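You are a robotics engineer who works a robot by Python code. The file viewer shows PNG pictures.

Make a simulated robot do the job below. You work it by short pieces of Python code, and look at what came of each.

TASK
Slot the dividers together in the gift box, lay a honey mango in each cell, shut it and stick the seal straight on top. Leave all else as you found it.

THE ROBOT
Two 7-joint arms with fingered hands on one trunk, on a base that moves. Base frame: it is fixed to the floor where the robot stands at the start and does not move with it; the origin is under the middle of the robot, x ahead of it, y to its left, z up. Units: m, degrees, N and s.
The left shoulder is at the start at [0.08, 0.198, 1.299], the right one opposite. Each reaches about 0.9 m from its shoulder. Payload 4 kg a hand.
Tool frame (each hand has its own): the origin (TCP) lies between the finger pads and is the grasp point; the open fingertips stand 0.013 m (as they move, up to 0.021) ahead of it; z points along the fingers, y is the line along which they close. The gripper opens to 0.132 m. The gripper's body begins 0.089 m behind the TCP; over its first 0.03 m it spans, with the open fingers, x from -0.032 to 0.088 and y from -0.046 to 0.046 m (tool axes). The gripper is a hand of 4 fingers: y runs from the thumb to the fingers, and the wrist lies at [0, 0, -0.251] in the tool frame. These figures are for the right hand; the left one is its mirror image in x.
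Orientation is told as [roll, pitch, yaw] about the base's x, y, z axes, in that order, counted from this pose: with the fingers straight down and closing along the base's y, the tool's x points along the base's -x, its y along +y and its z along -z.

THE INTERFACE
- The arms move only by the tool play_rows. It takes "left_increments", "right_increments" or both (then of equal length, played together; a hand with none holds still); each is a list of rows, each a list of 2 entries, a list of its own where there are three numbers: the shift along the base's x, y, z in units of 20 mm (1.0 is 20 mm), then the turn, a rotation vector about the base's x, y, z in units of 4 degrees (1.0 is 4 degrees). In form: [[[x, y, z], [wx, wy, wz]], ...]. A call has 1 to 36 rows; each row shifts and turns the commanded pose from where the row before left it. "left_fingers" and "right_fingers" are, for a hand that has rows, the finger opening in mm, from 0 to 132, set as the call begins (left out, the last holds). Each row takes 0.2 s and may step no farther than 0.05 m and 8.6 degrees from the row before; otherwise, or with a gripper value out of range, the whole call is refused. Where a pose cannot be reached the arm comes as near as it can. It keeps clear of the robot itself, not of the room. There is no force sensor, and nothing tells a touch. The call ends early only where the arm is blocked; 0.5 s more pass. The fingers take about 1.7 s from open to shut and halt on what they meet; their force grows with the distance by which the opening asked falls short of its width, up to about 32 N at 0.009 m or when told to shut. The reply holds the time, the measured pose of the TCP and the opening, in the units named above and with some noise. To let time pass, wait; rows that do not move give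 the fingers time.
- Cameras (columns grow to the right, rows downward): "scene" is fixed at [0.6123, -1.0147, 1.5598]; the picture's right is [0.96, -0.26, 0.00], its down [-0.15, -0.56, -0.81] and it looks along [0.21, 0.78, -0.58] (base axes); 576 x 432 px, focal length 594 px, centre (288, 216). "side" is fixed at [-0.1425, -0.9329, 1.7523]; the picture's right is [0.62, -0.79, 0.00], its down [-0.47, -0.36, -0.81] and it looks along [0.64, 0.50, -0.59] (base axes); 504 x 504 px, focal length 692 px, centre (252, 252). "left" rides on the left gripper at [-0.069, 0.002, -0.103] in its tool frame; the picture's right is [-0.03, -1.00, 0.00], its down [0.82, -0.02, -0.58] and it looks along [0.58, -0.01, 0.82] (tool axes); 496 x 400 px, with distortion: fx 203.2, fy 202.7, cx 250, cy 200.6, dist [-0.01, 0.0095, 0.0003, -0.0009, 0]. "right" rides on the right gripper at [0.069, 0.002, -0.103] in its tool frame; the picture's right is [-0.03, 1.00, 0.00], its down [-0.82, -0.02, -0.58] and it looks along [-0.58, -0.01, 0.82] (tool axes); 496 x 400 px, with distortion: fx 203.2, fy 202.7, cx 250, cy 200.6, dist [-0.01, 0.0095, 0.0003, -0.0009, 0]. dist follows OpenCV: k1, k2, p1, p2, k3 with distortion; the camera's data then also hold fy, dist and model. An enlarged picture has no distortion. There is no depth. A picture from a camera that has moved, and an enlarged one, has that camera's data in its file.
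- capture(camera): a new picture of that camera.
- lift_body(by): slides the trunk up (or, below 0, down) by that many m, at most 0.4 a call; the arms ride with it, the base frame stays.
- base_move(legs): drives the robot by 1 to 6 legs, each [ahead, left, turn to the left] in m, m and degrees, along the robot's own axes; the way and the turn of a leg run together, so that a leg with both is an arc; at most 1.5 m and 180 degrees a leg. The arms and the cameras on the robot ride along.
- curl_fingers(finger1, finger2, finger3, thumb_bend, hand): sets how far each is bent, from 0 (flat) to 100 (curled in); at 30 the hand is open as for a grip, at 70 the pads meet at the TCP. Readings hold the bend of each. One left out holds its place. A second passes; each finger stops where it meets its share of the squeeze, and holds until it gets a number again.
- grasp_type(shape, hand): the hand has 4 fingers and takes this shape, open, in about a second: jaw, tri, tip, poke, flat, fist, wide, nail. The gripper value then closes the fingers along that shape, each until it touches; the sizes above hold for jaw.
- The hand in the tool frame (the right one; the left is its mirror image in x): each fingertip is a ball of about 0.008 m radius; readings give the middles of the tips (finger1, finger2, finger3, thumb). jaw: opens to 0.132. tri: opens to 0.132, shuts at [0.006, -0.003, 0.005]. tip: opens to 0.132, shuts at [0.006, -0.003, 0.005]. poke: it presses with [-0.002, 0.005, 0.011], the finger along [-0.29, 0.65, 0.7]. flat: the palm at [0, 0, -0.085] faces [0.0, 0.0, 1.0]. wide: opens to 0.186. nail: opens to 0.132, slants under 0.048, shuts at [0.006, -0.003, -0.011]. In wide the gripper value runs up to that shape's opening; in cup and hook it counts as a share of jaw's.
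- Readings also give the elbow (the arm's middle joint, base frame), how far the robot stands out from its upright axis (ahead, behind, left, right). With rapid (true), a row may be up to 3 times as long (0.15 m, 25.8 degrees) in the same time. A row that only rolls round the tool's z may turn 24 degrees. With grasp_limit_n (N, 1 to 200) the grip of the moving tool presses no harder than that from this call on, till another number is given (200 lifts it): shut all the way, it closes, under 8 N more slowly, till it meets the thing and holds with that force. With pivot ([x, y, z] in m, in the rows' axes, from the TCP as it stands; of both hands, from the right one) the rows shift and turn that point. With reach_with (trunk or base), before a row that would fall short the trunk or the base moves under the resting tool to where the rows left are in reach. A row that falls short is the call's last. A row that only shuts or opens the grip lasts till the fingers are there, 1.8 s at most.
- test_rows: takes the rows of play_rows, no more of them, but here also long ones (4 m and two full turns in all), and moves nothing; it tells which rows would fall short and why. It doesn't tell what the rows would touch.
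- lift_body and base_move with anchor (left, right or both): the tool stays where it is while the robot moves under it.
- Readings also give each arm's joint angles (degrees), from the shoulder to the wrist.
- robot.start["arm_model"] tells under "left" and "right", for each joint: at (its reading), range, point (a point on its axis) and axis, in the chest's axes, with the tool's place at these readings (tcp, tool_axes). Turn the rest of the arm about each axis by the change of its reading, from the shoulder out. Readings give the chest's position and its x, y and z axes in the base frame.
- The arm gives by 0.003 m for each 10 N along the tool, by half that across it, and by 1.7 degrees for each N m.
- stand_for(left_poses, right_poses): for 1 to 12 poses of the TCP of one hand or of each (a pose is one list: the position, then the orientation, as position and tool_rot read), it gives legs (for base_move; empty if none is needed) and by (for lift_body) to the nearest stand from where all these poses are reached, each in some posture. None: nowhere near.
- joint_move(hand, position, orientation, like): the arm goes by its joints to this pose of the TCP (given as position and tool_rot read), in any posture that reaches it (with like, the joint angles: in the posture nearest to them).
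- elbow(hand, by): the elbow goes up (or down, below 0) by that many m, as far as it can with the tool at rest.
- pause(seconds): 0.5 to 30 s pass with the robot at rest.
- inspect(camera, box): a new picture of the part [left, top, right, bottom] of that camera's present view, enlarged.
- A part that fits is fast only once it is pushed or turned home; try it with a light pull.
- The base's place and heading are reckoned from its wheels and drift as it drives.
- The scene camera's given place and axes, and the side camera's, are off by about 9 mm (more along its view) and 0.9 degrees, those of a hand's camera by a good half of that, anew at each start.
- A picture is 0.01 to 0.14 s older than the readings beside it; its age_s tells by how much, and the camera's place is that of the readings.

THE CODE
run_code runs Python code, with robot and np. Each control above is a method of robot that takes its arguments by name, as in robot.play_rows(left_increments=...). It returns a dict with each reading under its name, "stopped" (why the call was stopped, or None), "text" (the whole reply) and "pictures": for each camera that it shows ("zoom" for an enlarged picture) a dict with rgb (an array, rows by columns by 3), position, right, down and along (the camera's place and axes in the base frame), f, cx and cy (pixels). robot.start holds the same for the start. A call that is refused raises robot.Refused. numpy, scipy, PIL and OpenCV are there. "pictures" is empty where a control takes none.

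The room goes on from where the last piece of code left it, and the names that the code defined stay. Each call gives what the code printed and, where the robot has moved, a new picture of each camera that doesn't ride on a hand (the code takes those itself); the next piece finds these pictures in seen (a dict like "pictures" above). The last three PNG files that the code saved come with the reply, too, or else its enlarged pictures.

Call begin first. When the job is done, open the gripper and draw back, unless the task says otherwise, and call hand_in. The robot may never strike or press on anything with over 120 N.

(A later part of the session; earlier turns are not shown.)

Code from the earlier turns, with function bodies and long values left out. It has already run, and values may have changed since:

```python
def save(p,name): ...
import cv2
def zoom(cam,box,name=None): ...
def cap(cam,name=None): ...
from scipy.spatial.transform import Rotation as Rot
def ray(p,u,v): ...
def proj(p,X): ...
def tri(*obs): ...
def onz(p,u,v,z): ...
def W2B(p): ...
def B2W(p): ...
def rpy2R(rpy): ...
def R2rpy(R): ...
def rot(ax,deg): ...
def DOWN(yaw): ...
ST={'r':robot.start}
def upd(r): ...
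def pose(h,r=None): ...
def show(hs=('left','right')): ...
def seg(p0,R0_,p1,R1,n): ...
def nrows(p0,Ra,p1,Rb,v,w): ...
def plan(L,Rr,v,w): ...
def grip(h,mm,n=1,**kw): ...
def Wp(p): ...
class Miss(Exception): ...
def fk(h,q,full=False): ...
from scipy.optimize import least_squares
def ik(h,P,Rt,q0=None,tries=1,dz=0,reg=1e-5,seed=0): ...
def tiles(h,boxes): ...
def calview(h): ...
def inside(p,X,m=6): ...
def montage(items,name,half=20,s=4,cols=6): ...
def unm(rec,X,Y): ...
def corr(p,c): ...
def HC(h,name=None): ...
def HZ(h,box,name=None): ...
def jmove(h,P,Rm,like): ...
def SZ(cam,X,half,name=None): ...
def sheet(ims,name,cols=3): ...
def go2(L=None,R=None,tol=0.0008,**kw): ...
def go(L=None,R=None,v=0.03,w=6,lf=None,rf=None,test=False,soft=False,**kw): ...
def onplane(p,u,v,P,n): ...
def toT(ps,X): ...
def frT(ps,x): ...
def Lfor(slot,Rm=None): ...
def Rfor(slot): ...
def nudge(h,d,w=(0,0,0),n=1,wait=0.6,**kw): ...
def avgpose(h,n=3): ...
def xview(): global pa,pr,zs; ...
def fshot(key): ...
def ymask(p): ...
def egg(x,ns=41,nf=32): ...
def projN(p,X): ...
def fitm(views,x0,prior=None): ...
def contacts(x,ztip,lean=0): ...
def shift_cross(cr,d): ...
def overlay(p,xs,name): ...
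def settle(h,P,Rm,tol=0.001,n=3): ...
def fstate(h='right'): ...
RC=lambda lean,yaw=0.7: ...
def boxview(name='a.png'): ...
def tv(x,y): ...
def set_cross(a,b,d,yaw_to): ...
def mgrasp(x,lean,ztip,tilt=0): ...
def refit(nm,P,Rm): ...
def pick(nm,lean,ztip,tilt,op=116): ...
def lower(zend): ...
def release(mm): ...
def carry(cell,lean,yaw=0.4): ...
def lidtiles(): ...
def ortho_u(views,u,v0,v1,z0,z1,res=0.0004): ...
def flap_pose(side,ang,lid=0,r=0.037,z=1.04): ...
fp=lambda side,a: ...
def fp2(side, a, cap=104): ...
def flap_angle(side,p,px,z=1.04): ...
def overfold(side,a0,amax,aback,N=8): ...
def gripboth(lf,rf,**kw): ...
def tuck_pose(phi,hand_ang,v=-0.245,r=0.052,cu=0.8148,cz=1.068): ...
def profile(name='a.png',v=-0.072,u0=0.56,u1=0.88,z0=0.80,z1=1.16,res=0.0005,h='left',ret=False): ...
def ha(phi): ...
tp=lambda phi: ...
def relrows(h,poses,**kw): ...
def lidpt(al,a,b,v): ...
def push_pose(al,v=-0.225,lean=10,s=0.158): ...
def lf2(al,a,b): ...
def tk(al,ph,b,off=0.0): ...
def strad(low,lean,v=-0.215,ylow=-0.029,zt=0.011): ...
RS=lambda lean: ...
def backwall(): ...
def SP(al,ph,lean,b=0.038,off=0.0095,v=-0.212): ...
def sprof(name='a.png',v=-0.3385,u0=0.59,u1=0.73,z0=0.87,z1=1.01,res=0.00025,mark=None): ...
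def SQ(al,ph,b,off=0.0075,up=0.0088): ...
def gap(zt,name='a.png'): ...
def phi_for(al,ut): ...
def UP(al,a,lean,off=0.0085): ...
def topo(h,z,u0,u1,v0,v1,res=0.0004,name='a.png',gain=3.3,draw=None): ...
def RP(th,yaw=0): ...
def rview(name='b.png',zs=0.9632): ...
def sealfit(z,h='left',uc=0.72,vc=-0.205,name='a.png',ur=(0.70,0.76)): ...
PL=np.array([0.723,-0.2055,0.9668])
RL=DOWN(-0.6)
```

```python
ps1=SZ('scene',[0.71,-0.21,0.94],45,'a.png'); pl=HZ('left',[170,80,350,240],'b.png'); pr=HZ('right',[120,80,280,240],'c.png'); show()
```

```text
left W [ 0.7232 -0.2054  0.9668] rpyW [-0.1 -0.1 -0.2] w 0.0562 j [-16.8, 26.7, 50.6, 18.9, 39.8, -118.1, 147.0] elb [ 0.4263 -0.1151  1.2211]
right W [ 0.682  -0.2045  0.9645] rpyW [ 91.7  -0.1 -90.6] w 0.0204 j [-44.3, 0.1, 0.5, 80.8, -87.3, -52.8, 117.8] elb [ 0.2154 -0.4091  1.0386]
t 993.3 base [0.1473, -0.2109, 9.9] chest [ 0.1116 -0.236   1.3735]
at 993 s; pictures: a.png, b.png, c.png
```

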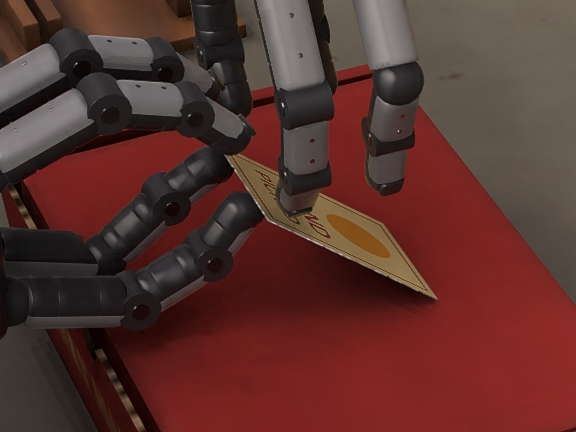

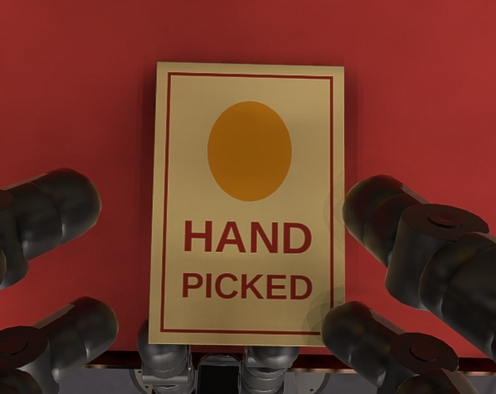

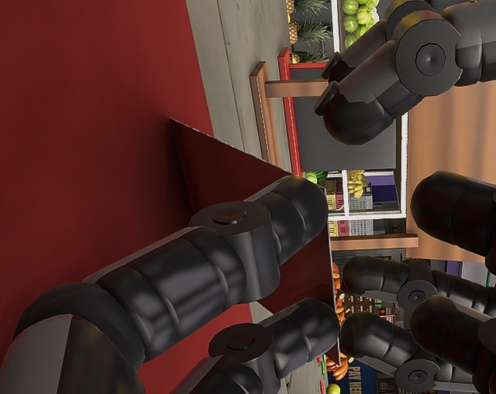

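```python
def sealpose(p,px,idx=(0,1,2,3),W_=0.06,L_=0.09,x0=None):
    M=np.array([[L_/2,W_/2,0],[L_/2,-W_/2,0],[-L_/2,-W_/2,0],[-L_/2,W_/2,0]])
    def f(x):
        X=x[:3]+Rot.from_rotvec(x[3:]).apply(M); return np.concatenate([proj(p,X[i])-np.array(q) for i,q in zip(idx,px)])
    s=least_squares(f,x0 if x0 is not None else [0.72,-0.21,0.92,0,0.7,0]); X=s.x[:3]+Rot.from_rotvec(s.x[3:]).apply(M)
    print('res',np.abs(s.fun).max().round(2),'ypr',Rot.from_rotvec(s.x[3:]).as_euler('ZYX',degrees=True).round(1)); print(X.round(4)); return X
X=sealpose(pl,[(156.5,61.5),(344.5,66),(347,346),(148,344)])
print(onz(pl,156.5,61.5,0.893),onz(pl,344.5,66,0.893)); print(tri((pl,156.5,61.5),(pr,168,118)),tri((pl,148,344),(pr,326,203)),tri((pl,347,346),(pr,340,366)))
for h in('right','left'):
    P,Rm=pose(h); print(h,[(P+Rm@np.array(t)).round(4).tolist() for t in ST['r'][h+'_fingertips']])
```

```text
res 0.77 ypr [ 0.1 41.4  0.2]
[[ 0.7584 -0.1824  0.8927]
 [ 0.7584 -0.2424  0.8925]
 [ 0.6909 -0.2425  0.952 ]
 [ 0.6909 -0.1825  0.9522]]
[ 0.7585 -0.1823  0.893 ] [ 0.7584 -0.2426  0.893 ]
(array([ 0.7586, -0.1831,  0.8949]), [0.0006, 0.0006]) (array([ 0.6903, -0.1845,  0.9531]), [0.0022, 0.0022]) (array([ 0.6912, -0.2427,  0.953 ]), [0.0008, 0.0008])
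right [[0.6866, -0.187, 0.9827], [0.6867, -0.2231, 0.9825], [0.6876, -0.2231, 0.9476], [0.6873, -0.1871, 0.947]]
left [[0.7421, -0.1684, 0.9618], [0.7045, -0.1699, 0.9617], [0.7048, -0.2419, 0.961], [0.7407, -0.2413, 0.9621]]
at 993 s; pictures: none, as the robot has not moved
```

```python
go(L=[([0.724,-0.2054,0.985],DOWN(-0.2)),([0.745,-0.208,1.01],DOWN(-0.2))],v=0.008); grip('left',110,n=3,grasp_limit_n=200); upd(robot.pause(seconds=0.5))
def sealpx(name='b.png',box=None):
    p=HC('left'); cs=np.array([proj(p,X) for X in ([0.78,-0.16,0.893],[0.78,-0.265,0.893],[0.66,-0.16,0.955],[0.66,-0.265,0.955],[0.65,-0.2,0.89])])
    b=[int(x) for x in (*cs.min(0),*cs.max(0))]; p=HZ('left',b,name); g=p['rgb'].astype(float)
    m=((g[...,1]>0.62*g[...,0])&(g[...,1]>70)&(g[...,0]>g[...,2]*1.25)).astype(np.uint8); m=cv2.morphologyEx(m,cv2.MORPH_CLOSE,np.ones((9,9),np.uint8))
    c=max(cv2.findContours(m,cv2.RETR_EXTERNAL,cv2.CHAIN_APPROX_NONE)[0],key=cv2.contourArea)[:,0,:].astype(float)+0.5
    px=[c[np.argmin(c[:,0]+c[:,1])],c[np.argmin(-c[:,0]+c[:,1])],c[np.argmax(c[:,0]+c[:,1])],c[np.argmax(-c[:,0]+c[:,1])]]
    print(np.array(px).tolist()); return p,px
p,px=sealpx('a.png'); X=sealpose(p,px)
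E=np.array([0.7584,0.8927]); P0,R0r=pose('right'); TL=np.array([0,-0.0172,0.005])
def arc(psi,th,rho):
    a=np.radians(psi); c=E+rho*np.array([-np.cos(a),np.sin(a)])-0.0062*np.array([np.sin(a),np.cos(a)]); Rm=RP(th,-0.5)
    return np.array([c[0],-0.2048,c[1]])-Rm@TL,Rm
print(arc(41.4,-1.7,0.0895)[0],P0)
sq=[arc(41.4-7*t,-1.7+14*t,0.0895-0.0025*t) for t in np.linspace(0,1,8)]
relrows('right',sq); show(); p,px=sealpx('b.png'); X=sealpose(p,px); SZ('scene',[0.70,-0.21,0.93],45,'c.png')
```

```text
[[164.5, 72.5], [330.5, 74.5], [332.5, 323.5], [159.5, 322.5]]
res 0.24 ypr [ 0.7 40.5  0.4]
[[ 0.7571 -0.1825  0.892 ]
 [ 0.7576 -0.2424  0.8917]
 [ 0.6892 -0.2433  0.9501]
 [ 0.6887 -0.1833  0.9504]]
[ 0.6817 -0.2048  0.9643] [ 0.6821 -0.2045  0.9645]
err [-0.0019 -0.0013 -0.0006]
left W [ 0.7442 -0.2079  1.0092] rpyW [-0.1  0.  -0.2] w 0.1088 j [-16.5, 35.9, 48.0, 14.0, 41.5, -120.9, 148.2] elb [ 0.446  -0.1183  1.2574]
right W [ 0.68   -0.2061  0.954 ] rpyW [ 78.    0.  -90.4] w 0.0205 j [-43.7, -4.7, 7.7, 87.5, -58.8, -52.4, 91.0] elb [ 0.2101 -0.4126  1.0402]
t 999.9 base [0.1473, -0.2109, 9.9] chest [ 0.1117 -0.236   1.3735]
[[164.5, 71.5], [330.5, 71.5], [328.5, 321.5], [163.5, 321.5]]
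res 0.51 ypr [ 1.  34.1 -0.5]
[[ 0.7574 -0.1823  0.8916]
 [ 0.7587 -0.2423  0.892 ]
 [ 0.6842 -0.2436  0.9425]
 [ 0.6829 -0.1836  0.942 ]]
at 1000 s; pictures: scene, side, a.png, b.png, c.png
```

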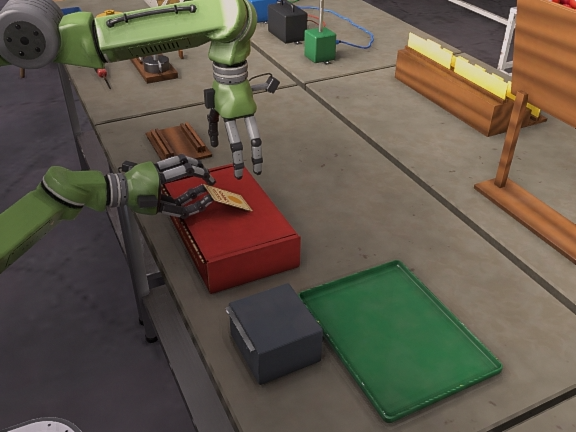

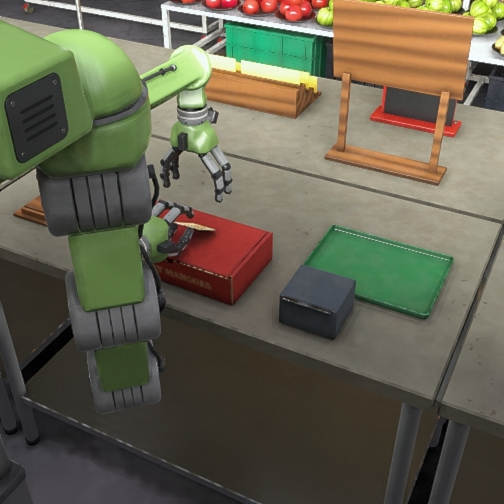

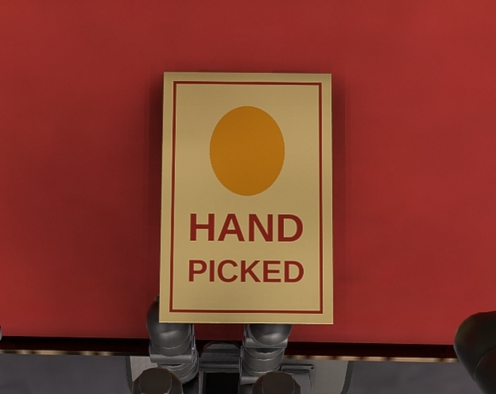

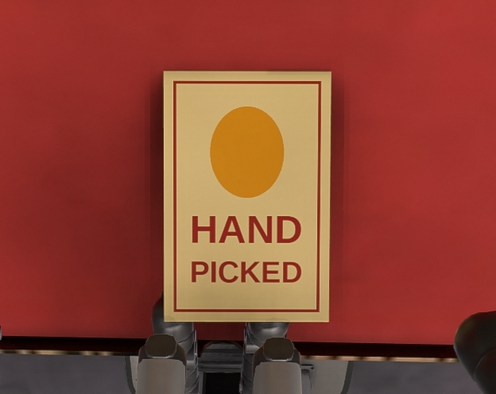

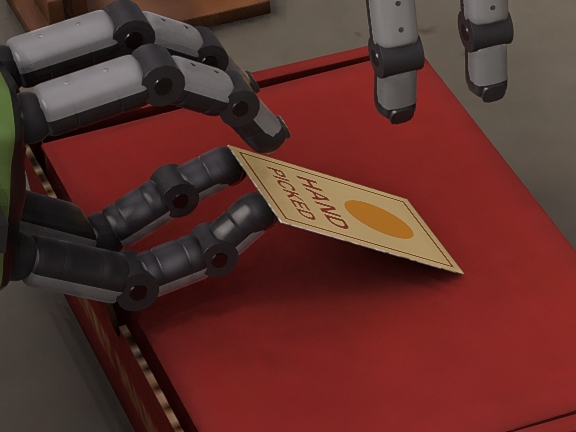

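```python
sq=[arc(34.4-12.4*t,12.3+22.7*t,0.087-0.002*t) for t in np.linspace(0,1,11)]
relrows('right',sq); show(); p,px=sealpx('b.png'); X=sealpose(p,px); SZ('scene',[0.70,-0.21,0.93],45,'c.png')
P,Rm=pose('right'); print([(P+Rm@np.array(t)).round(4).tolist() for t in ST['r']['right_fingertips']])
```

```text
err [-0.0009 -0.0001  0.001 ]
left W [ 0.7444 -0.2078  1.0091] rpyW [-0.1  0.  -0.2] w 0.1088 j [-16.5, 35.9, 48.1, 14.0, 41.5, -121.0, 148.2] elb [ 0.446  -0.1183  1.2574]
right W [ 0.6821 -0.2049  0.9368] rpyW [ 55.1   0.2 -90.2] w 0.0205 j [-39.3, -4.4, 17.8, 88.8, -17.3, -70.0, 64.8] elb [ 0.2364 -0.3935  1.0538]
t 1002.8 base [0.1473, -0.2109, 9.9] chest [ 0.1119 -0.2359  1.3735]
[[163.5, 67.5], [330.5, 69.5], [318.5, 311.5], [182.5, 325.5]]
res 4.5 ypr [ 2.2 17.8 19.9]
[[ 0.7634 -0.1852  0.9116]
 [ 0.7593 -0.2418  0.8921]
 [ 0.6737 -0.2451  0.9196]
 [ 0.6777 -0.1885  0.939 ]]
[[0.6966, -0.1875, 0.9488], [0.6967, -0.2236, 0.9482], [0.6766, -0.2229, 0.919], [0.6759, -0.1873, 0.9198]]
at 1003 s; pictures: scene, side, b.png, c.png
```

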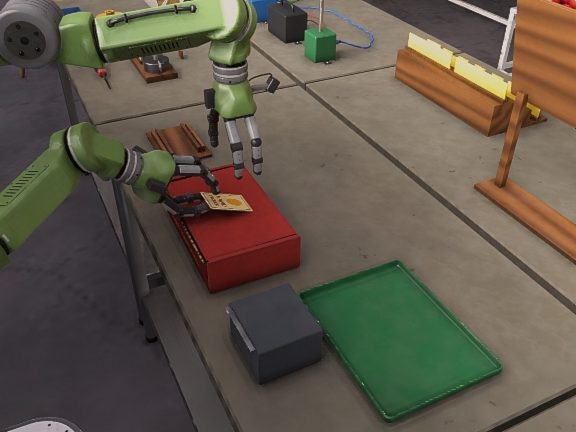

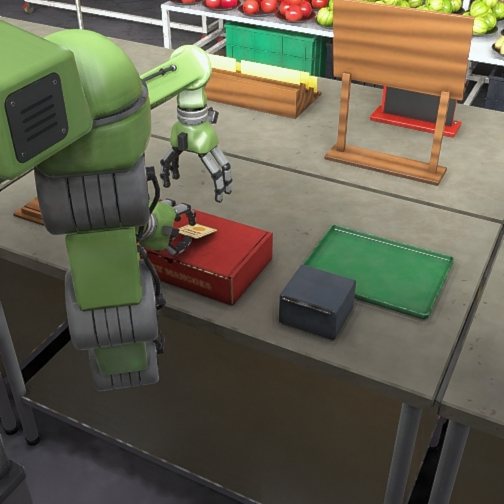

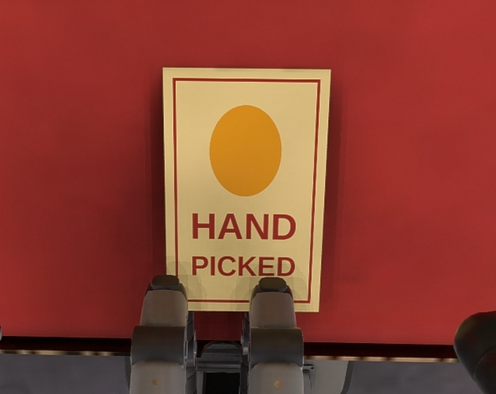

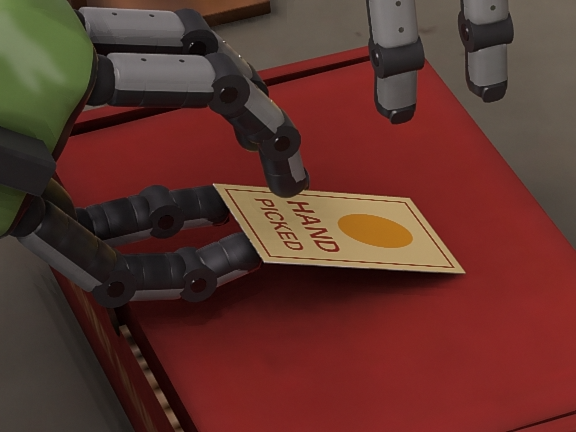

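```python
X=sealpose(p,px[:3],idx=(0,1,2),x0=[0.72,-0.21,0.91,0,0.37,0])
sq=[arc(22-9.5*t,35+14*t,0.085-0.0005*t) for t in np.linspace(0,1,9)]
relrows('right',sq); show(); p,px=sealpx('b.png'); X=sealpose(p,px[:3],idx=(0,1,2),x0=[0.72,-0.21,0.90,0,0.22,0]); SZ('scene',[0.70,-0.21,0.93],45,'c.png')
P,Rm=pose('right'); print([(P+Rm@np.array(t)).round(4).tolist() for t in ST['r']['right_fingertips']])
```

```text
res 0.0 ypr [ 0.5 21.4 -0.2]
[[ 0.7587 -0.1822  0.8913]
 [ 0.7594 -0.2422  0.8916]
 [ 0.6756 -0.243   0.9244]
 [ 0.6749 -0.183   0.9242]]
err [-0.0002 -0.0015  0.0008]
left W [ 0.7444 -0.2078  1.0091] rpyW [-0.1  0.  -0.2] w 0.1088 j [-16.5, 35.8, 48.1, 14.0, 41.5, -121.0, 148.3] elb [ 0.446  -0.1183  1.2574]
right W [ 0.6841 -0.2064  0.9208] rpyW [ 41.1   0.  -90.5] w 0.0205 j [-35.6, 0.5, 21.4, 83.4, 0.6, -84.7, 60.8] elb [ 0.2686 -0.3776  1.0628]
t 1005.5 base [0.1473, -0.2109, 9.9] chest [ 0.1121 -0.236   1.3735]
[[163.5, 60.5], [331.5, 67.5], [302.5, 342.5], [132.5, 351.5]]
res 0.0 ypr [ -1.9  14.4 -28.7]
[[ 0.7635 -0.1833  0.9012]
 [ 0.7689 -0.2362  0.9291]
 [ 0.6818 -0.2334  0.9515]
 [ 0.6764 -0.1805  0.9237]]
[[0.7011, -0.189, 0.9289], [0.7009, -0.2251, 0.9284], [0.6743, -0.2244, 0.9049], [0.674, -0.1888, 0.9058]]
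at 1005 s; pictures: scene, side, b.png, c.png
```

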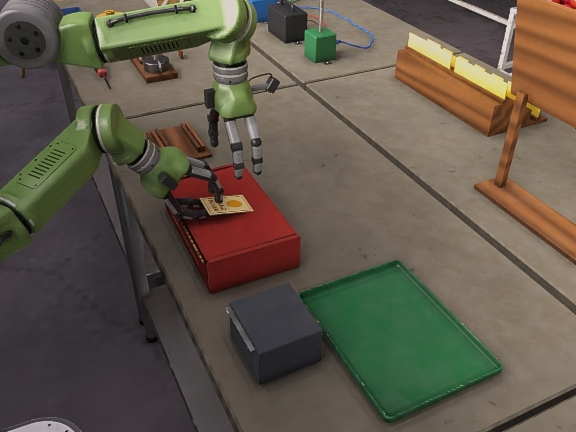

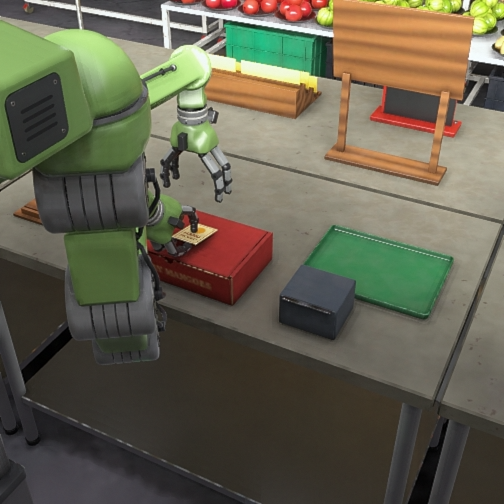

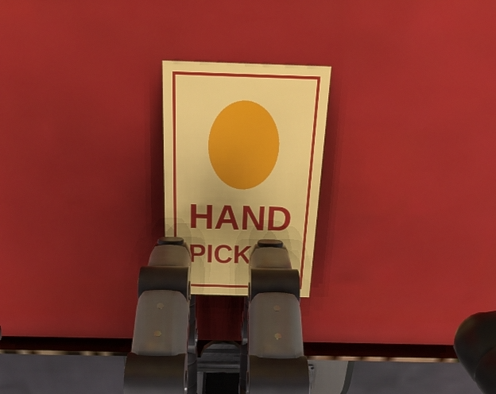

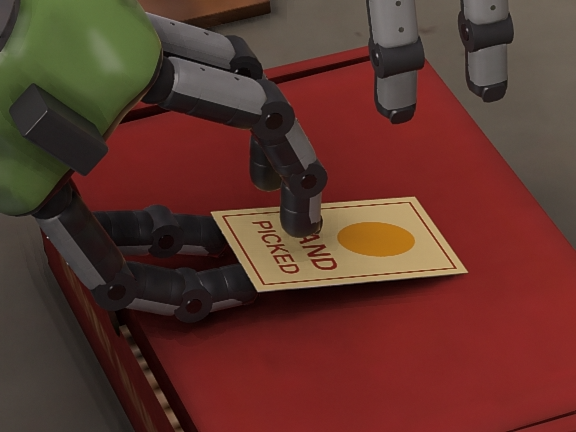

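```python
X=sealpose(p,[(162.5,60.5),(332,66.5),(310,297.5)],idx=(0,1,2),x0=[0.72,-0.21,0.90,0,0.22,0])
print(onz(p,162.5,60.5,0.892),onz(p,332,66.5,0.892))
o,us,vs=topo('left',0.893,0.61,0.83,-0.37,-0.04)
```

```text
res 0.19 ypr [-0.7 11.1  2.1]
[[ 0.7621 -0.1824  0.8954]
 [ 0.7609 -0.2423  0.8932]
 [ 0.6726 -0.2413  0.9106]
 [ 0.6738 -0.1813  0.9127]]
[ 0.7613 -0.182   0.892 ] [ 0.7606 -0.2425  0.892 ]
at 1005 s; pictures: a.png
```

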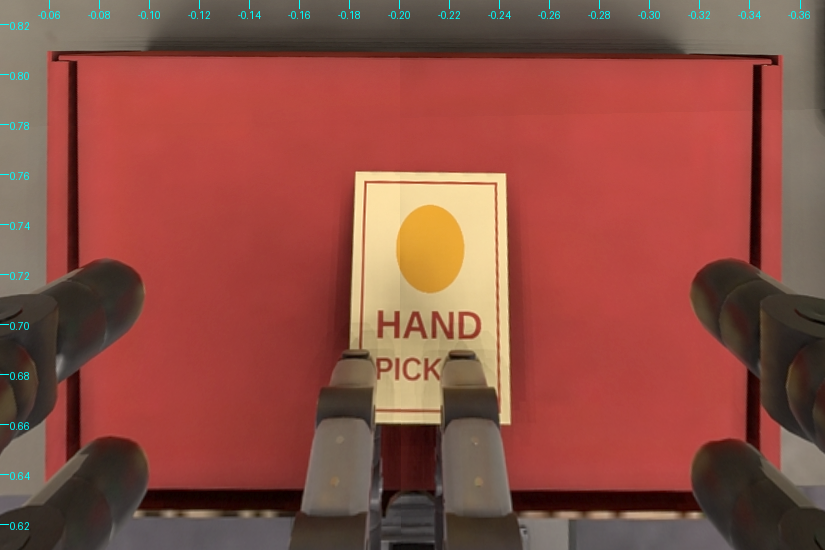

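```python
ims=[]
for k in range(3):
    nudge('right',[-0.0045,0,-0.0003],n=4,wait=0.4); p,px=sealpx(None); a=onz(p,*px[0],0.892); b=onz(p,*px[1],0.892)
    print(k,pose('right')[0].round(4),a.round(4),b.round(4)); ims.append(SZ('scene',[0.70,-0.21,0.93],45)['rgb'])
    if a[0]<0.7575: break
sheet(ims,'a.png',3); sealpx('b.png')
```

```text
Traceback (most recent call last):
  File "code174", line 3, in <module>
    nudge('right',[-0.0045,0,-0.0003],n=4,wait=0.4); p,px=sealpx(None); a=onz(p,*px[0],0.892); b=onz(p,*px[1],0.892)
    ~~~~~^^^^^^^^^^^^^^^^^^^^^^^^^^^^^^^^^^^^^^^^^^
  File "code42", line 5, in nudge
    if wait: r=upd(robot.pause(seconds=wait))
                   ~~~~~~~~~~~^^^^^^^^^^^^^^
Refused: 0.4 is not a number from 0.5 to 30
at 1007 s; pictures: scene, side
```

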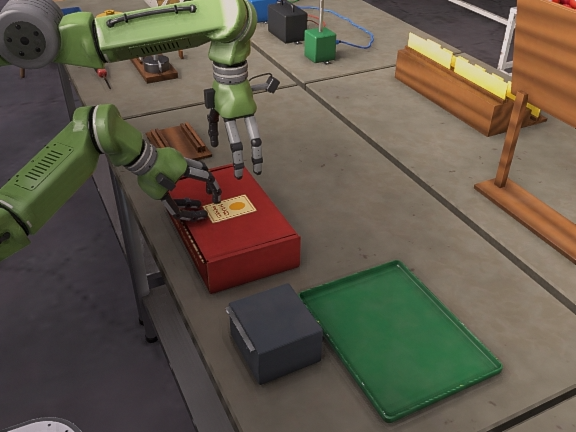

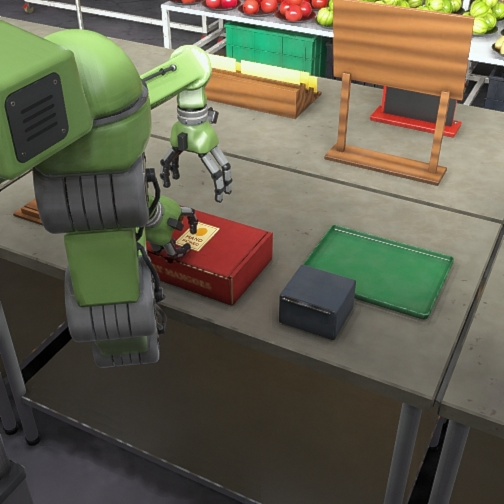

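```python
upd(robot.pause(seconds=0.5)); show(); p,px=sealpx('b.png'); print([onz(p,*q,0.892).round(4) for q in px]); SZ('scene',[0.70,-0.21,0.93],45,'c.png')
o,us,vs=topo('left',0.892,0.61,0.83,-0.37,-0.04)
```

```text
left W [ 0.7444 -0.2078  1.0091] rpyW [-0.1  0.  -0.2] w 0.1088 j [-16.5, 35.8, 48.1, 14.0, 41.5, -121.0, 148.3] elb [ 0.446  -0.1183  1.2574]
right W [ 0.68   -0.2052  0.9204] rpyW [ 41.1   0.  -90.5] w 0.0205 j [-35.9, -0.3, 21.7, 84.3, 0.6, -85.0, 61.1] elb [ 0.2622 -0.3786  1.0641]
t 1007.0 base [0.1473, -0.2109, 9.9] chest [ 0.1121 -0.236   1.3735]
[[166.5, 44.5], [337.5, 50.5], [298.5, 281.5], [173.5, 278.5]]
[array([ 0.7667, -0.1836,  0.892 ]), array([ 0.766 , -0.2438,  0.892 ]), array([ 0.6684, -0.2385,  0.892 ]), array([ 0.6688, -0.1823,  0.892 ])]
at 1007 s; pictures: scene, side, b.png, c.png, a.png
```

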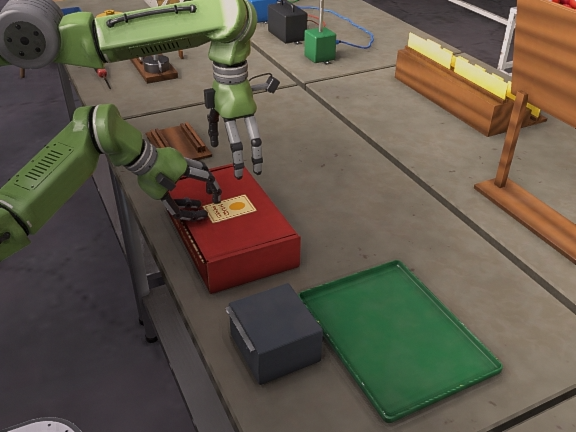

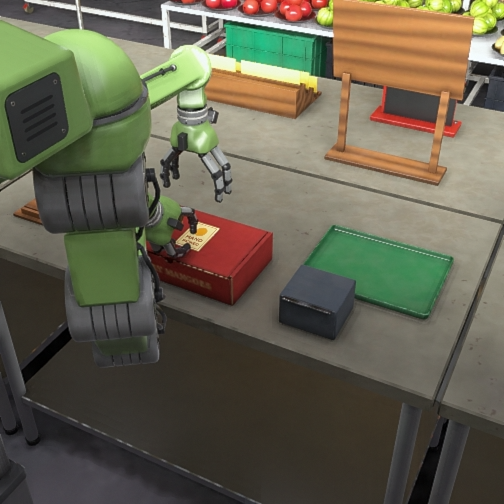

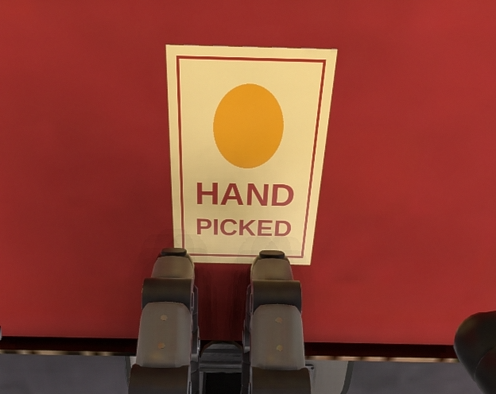

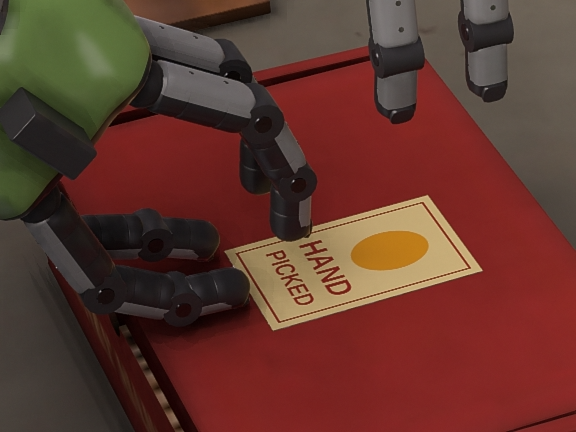

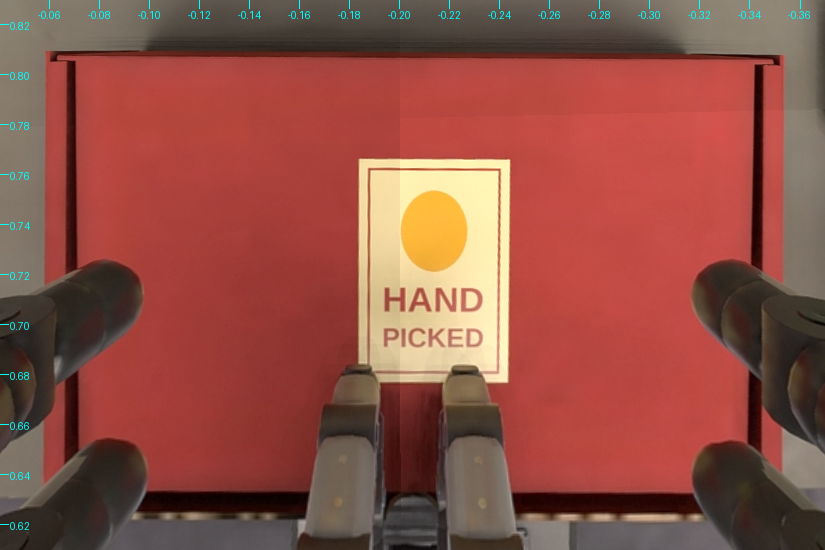

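```python
go(R=[([0.675,-0.2052,0.935],RP(49,-0.5)),([0.64,-0.23,0.97],RP(49)),([0.60,-0.40,1.0],RP(49))],v=0.02)
RL=DOWN(-0.4); SC=np.array([0.7217,-0.2135,0.892])
go(L=[(SC+[0,0,0.06],RL),(SC+[0,0,0.020],RL)],v=0.015,lf=22,grasp_limit_n=30); print(settle('left',SC+[0,0,0.020],RL)); show(); print(ST['r']['left_fingertips'])
HZ('left',[150,110,350,270],'a.png'); SZ('scene',[0.72,-0.21,0.92],45,'b.png')
```

```text
[-0.0006  0.0001  0.0003]
left W [ 0.7211 -0.2134  0.9123] rpyW [-0.1  0.  -0.2] w 0.0224 j [-17.7, 28.9, 42.7, 17.8, 34.8, -108.5, 142.8] elb [ 0.4284 -0.1171  1.2022]
right W [ 0.6    -0.4004  0.9997] rpyW [ 41.3   0.1 -90. ] w 0.0205 j [-8.1, -28.9, 33.7, 117.0, 24.5, -96.9, 35.9] elb [ 0.1555 -0.438   1.0585]
t 1015.9 base [0.1473, -0.2109, 9.9] chest [ 0.1125 -0.236   1.3711]
[[-0.0183, 0.0184, 0.0048], [0.0181, 0.0188, 0.0048], [0.0175, -0.0193, 0.0052], [-0.0181, -0.0189, 0.0045]]
at 1016 s; pictures: scene, side, a.png, b.png
```

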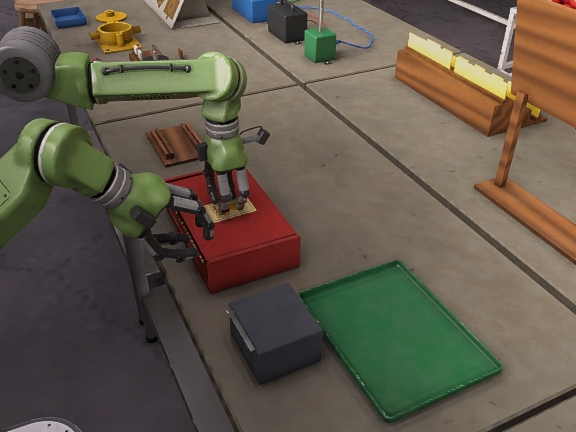

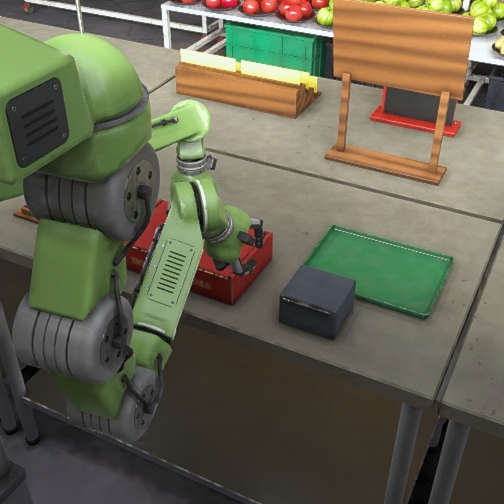

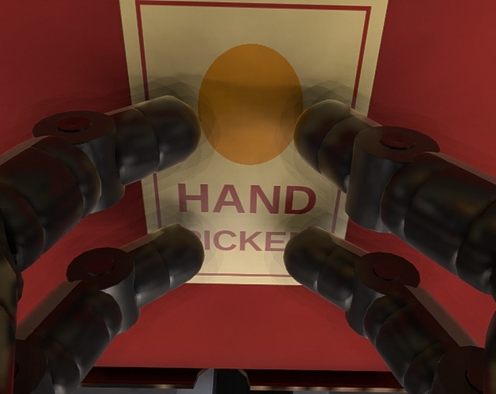

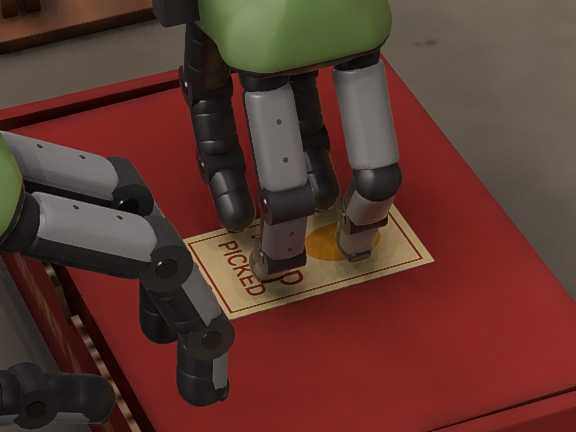

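```python
ims=[];ims2=[]; z0=pose('left')[0][2]; cmd=z0
for dz in (0.004,0.002,0.002,0.002,0.002):
    nudge('left',[0,0,-dz],n=2,wait=0.6); cmd-=dz; P=pose('left')[0]
    print('cmd %.4f'%cmd,P.round(4),ST['r']['left_gripper_width'],ST['r']['left_fingertips'],ST['r'].get('stopped'))
    ims.append(Wp(zoom('scene',[150,155,260,240]))['rgb'])
sheet([ims[0],ims[2],ims[3],ims[4]],'a.png',2); HC('left','b.png')
```

```text
cmd 0.9083 [ 0.7207 -0.2146  0.9084] 0.0229 [[-0.0183, 0.0184, 0.0048], [0.0181, 0.0188, 0.0048], [0.0175, -0.0193, 0.0052], [-0.0181, -0.0189, 0.0045]] None
cmd 0.9063 [ 0.7204 -0.2143  0.9081] 0.0227 [[-0.0183, 0.0184, 0.0045], [0.0181, 0.0188, 0.0048], [0.0175, -0.0193, 0.0052], [-0.0181, -0.0189, 0.0045]] None
cmd 0.9043 [ 0.7204 -0.2151  0.9081] 0.0218 [[-0.0188, 0.0194, 0.0051], [0.0181, 0.0188, 0.0048], [0.0175, -0.0193, 0.0052], [-0.0185, -0.0182, 0.0046]] None
cmd 0.9023 [ 0.7207 -0.2149  0.9081] 0.0225 [[-0.0188, 0.0194, 0.0051], [0.0181, 0.0188, 0.0048], [0.0175, -0.0193, 0.0052], [-0.0183, -0.0189, 0.0056]] None
cmd 0.9003 [ 0.7226 -0.2176  0.9064] 0.0199 [[-0.0177, 0.0126, 0.0029], [0.0184, 0.0103, 0.0041], [0.0175, -0.0112, 0.0034], [-0.0184, -0.0167, 0.0038]] None
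at 1022 s; pictures: scene, side, a.png, b.png
```

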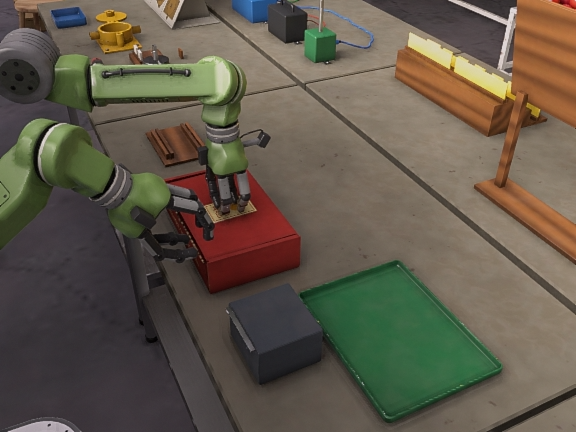

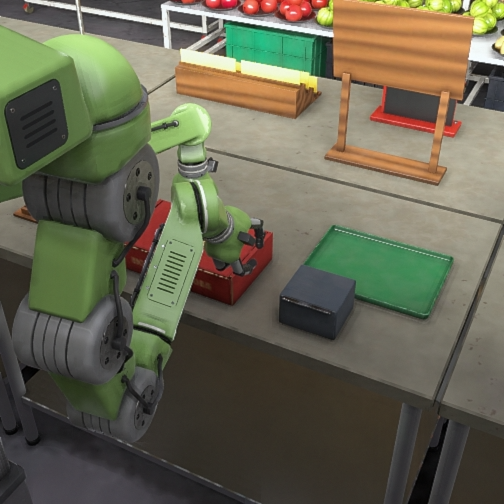

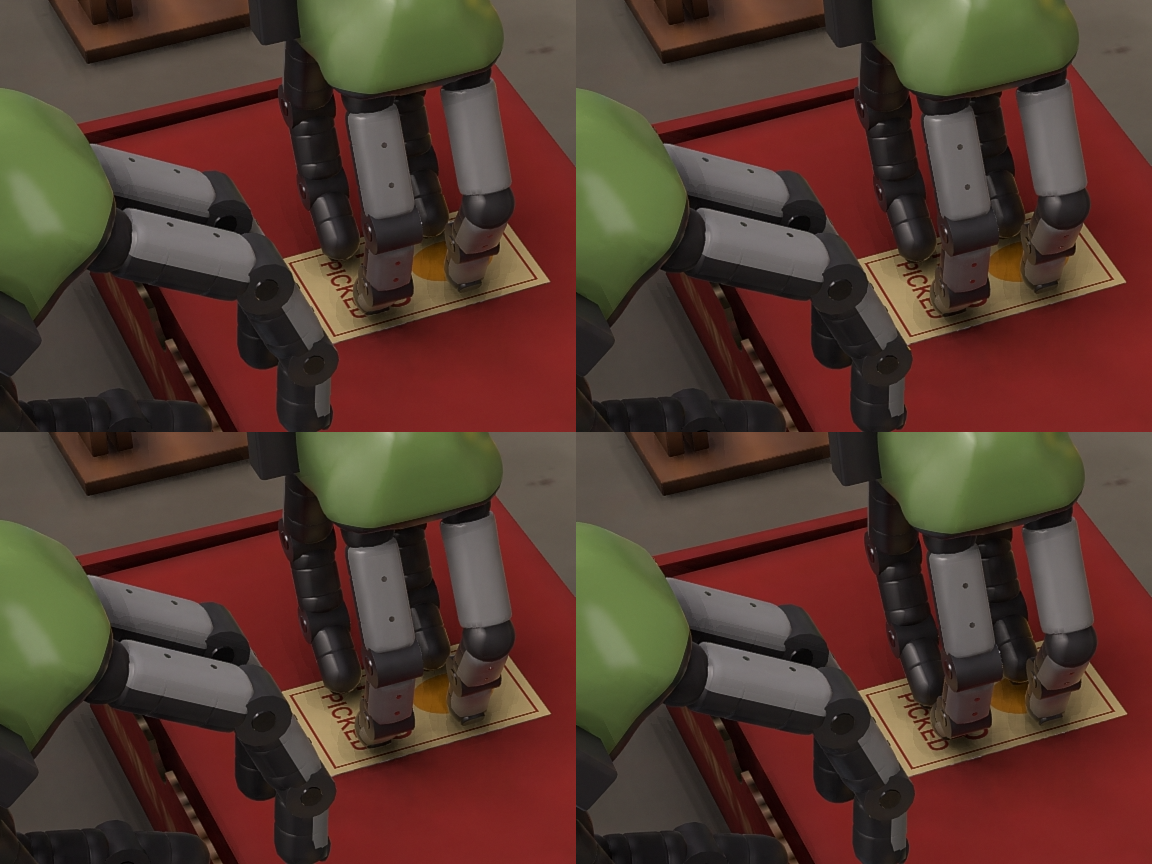

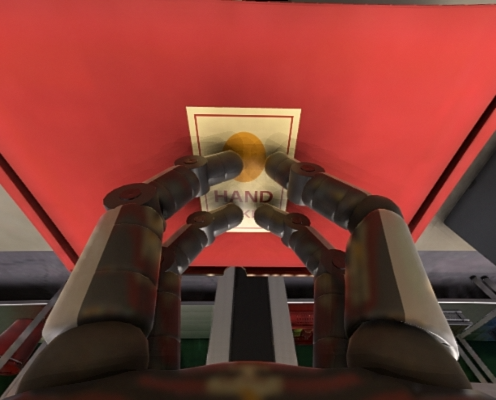

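```python
nudge('left',[0,0,0.018],n=4,wait=0.6); print(pose('left')[0],ST['r']['left_fingertips'])
def press(du,op,depth=0.0045):
    P=SC+[du,0,0.024]; go(L=(P,RL),v=0.008,lf=op); settle('left',P,RL,tol=0.001)
    z=pose('left')[0][2]; zc=0.908+du*0.025; d=z-zc+depth
    nudge('left',[0,0,-(d-depth-0.001)],n=2,wait=0); nudge('left',[0,0,-(depth+0.001)],n=3,wait=1.0)
    print(du,op,pose('left')[0].round(4),'cmd %.4f'%(z-d),ST['r']['left_gripper_width'])
    nudge('left',[0,0,d],n=3,wait=0.5)
for du,op in ((0.019,26),(-0.019,26),(-0.019,2),(0.019,2)): press(du,op)
go(L=[(SC+[0,0,0.06],RL),([0.745,-0.206,1.01],DOWN(-0.3))],v=0.02); grip('left',110,n=3); upd(robot.pause(seconds=1.0)); show()
o,us,vs=topo('left',0.892,0.61,0.83,-0.37,-0.04)
```

```text
[ 0.7218 -0.2163  0.9196] [[-0.0176, 0.0192, 0.0042], [0.0185, 0.0188, 0.0055], [0.0185, -0.0184, 0.0051], [-0.0183, -0.0178, 0.0052]]
0.019 26 [ 0.7398 -0.2134  0.9091] cmd 0.9040 0.0258
-0.019 26 [ 0.7053 -0.2129  0.9078] cmd 0.9030 0.0252
-0.019 2 [ 0.7027 -0.2121  0.9071] cmd 0.9030 0.0002
0.019 2 [ 0.7402 -0.213   0.9079] cmd 0.9040 0.0002
left W [ 0.7445 -0.2053  1.01  ] rpyW [ 0.1  0.2 -0.5] w 0.1085 j [-16.2, 36.0, 47.6, 14.8, 42.0, -121.9, 148.1] elb [ 0.448  -0.1165  1.2546]
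right W [ 0.5994 -0.4023  0.9997] rpyW [ 41.3   0.1 -90. ] w 0.0205 j [-8.1, -30.0, 35.3, 115.9, 24.1, -96.0, 35.6] elb [ 0.1573 -0.4366  1.0632]
t 1066.3 base [0.1473, -0.2109, 9.9] chest [ 0.111  -0.2361  1.3728]
at 1066 s; pictures: scene, side, a.png
```

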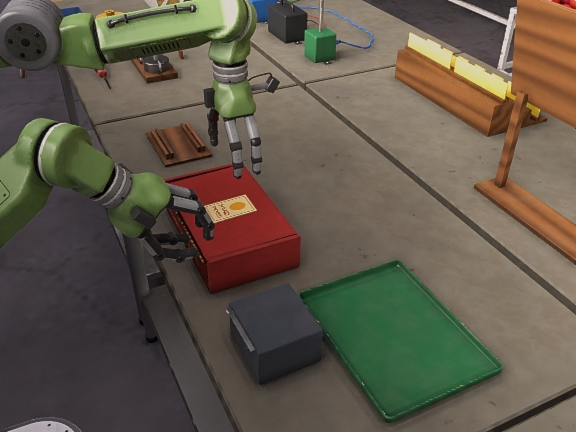

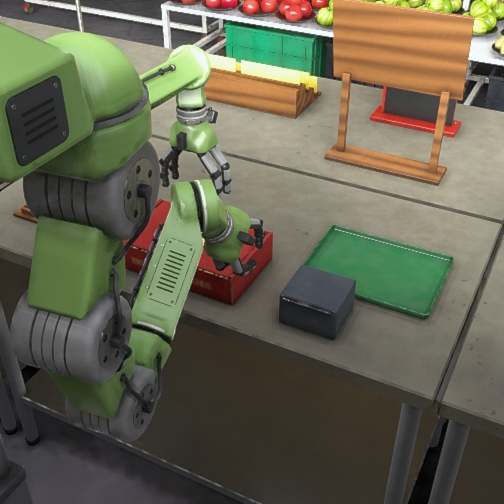

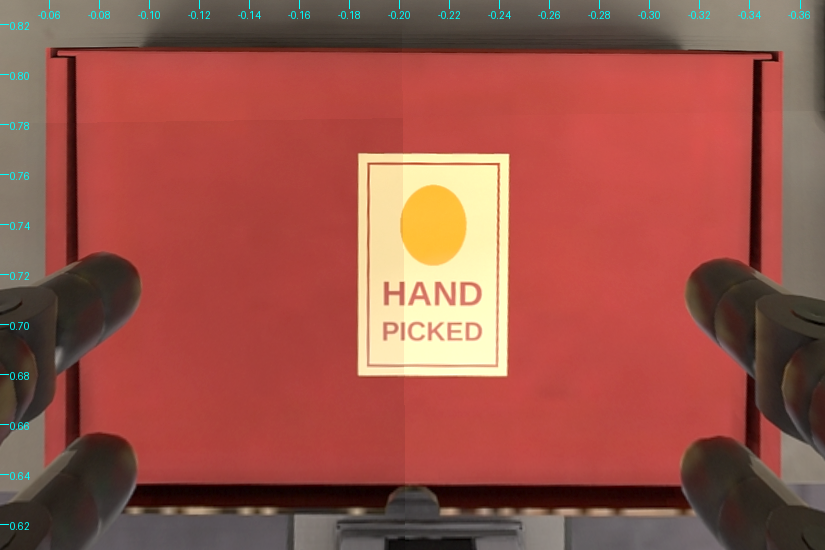

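```python
go(L=[([0.72,-0.05,1.05],DOWN(0)),([0.62,0.08,1.07],DOWN(0))],lf=132,grasp_limit_n=200)
go(R=[([0.62,-0.44,1.07],RP(49)),([0.66,-0.52,1.16],RP(40))],rf=132,grasp_limit_n=200,soft=True)
r=upd(robot.base_move(legs=[[-0.20,0,0]])); upd(robot.pause(seconds=5)); show()
zoom('scene',[150,150,320,300],'a.png'); zoom('side',[110,180,290,320],'b.png')
sheet([robot.start['pictures']['scene']['rgb'],cap('scene')['rgb']],'c.png',2)
```

```text
left W [0.4211 0.078  1.0702] rpyW [ 0.   0.  -0.2] w 0.1317 j [15.7, -6.5, 93.7, 27.0, 63.2, -151.7, 137.8] elb [0.1367 0.0015 1.2331]
right W [ 0.4605 -0.5154  1.1589] rpyW [ 49.7  -0.1 -89.9] w 0.1322 j [16.2, -18.2, 56.0, 105.4, 51.4, -115.9, 28.4] elb [ 0.0642 -0.4553  1.1008]
t 1078.7 base [-0.0466, -0.2501, 9.5] chest [-0.0883 -0.2328  1.3705]
at 1079 s; pictures: scene, side, a.png, b.png, c.png
```

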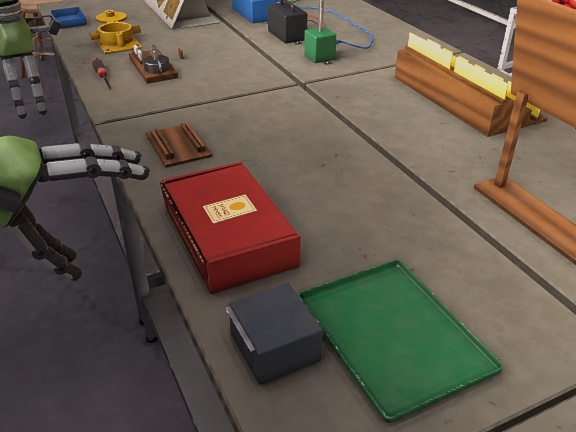

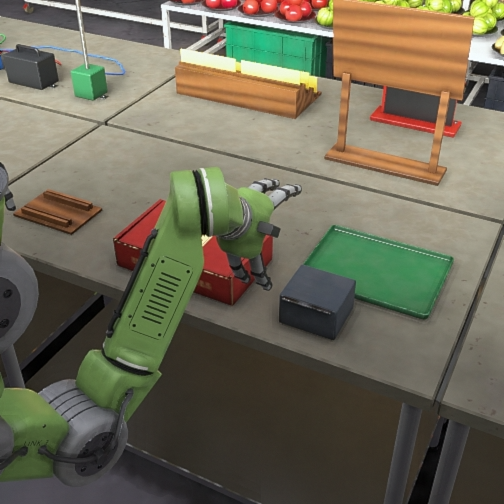

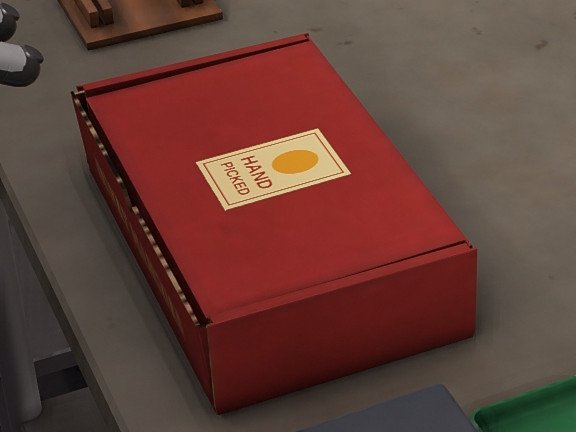

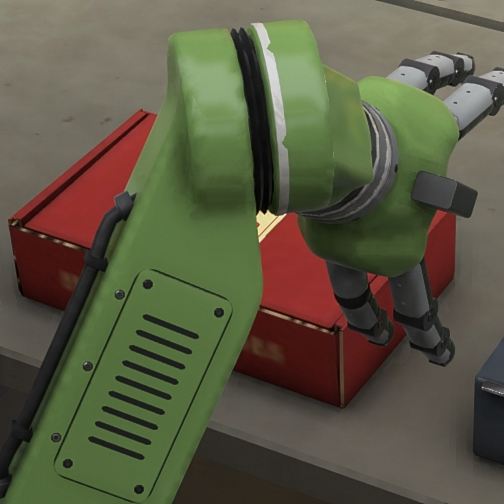

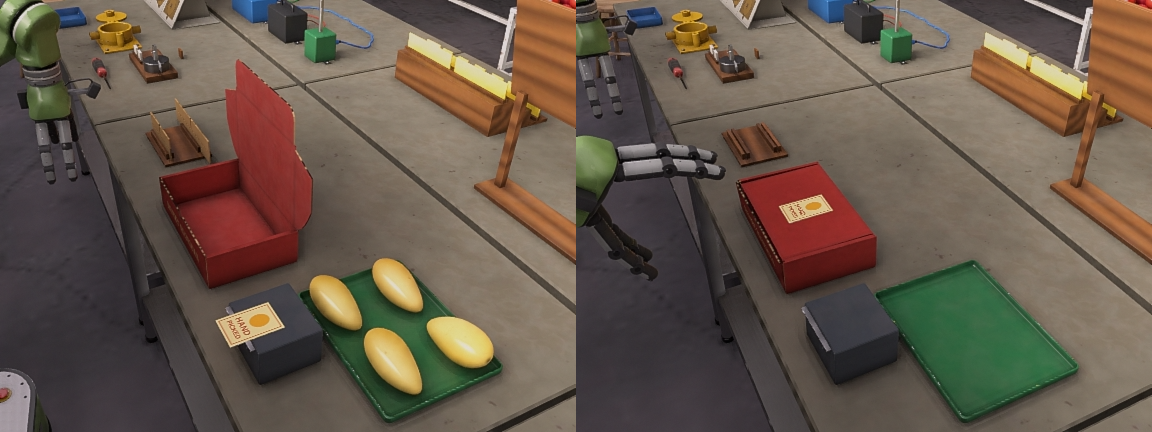

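```python
r=upd(robot.curl_fingers(finger1=0,finger2=90,finger3=90,thumb_bend=90,hand='left')); upd(robot.pause(seconds=1.0)); print(ST['r']['left_fingertips'],ST['r']['left_bend'])
HC('left','a.png'); P,_=pose('left'); SZ('scene',P+[0,0,0.04],50,'b.png')
```

```text
[[-0.0182, 0.103, -0.0125], [0.0188, 0.0052, 0.003], [0.0184, -0.0044, 0.003], [-0.0184, 0.0217, -0.0262]] [0.0, 72.0, 72.0, 94.0]
at 1081 s; pictures: scene, side, a.png, b.png
```

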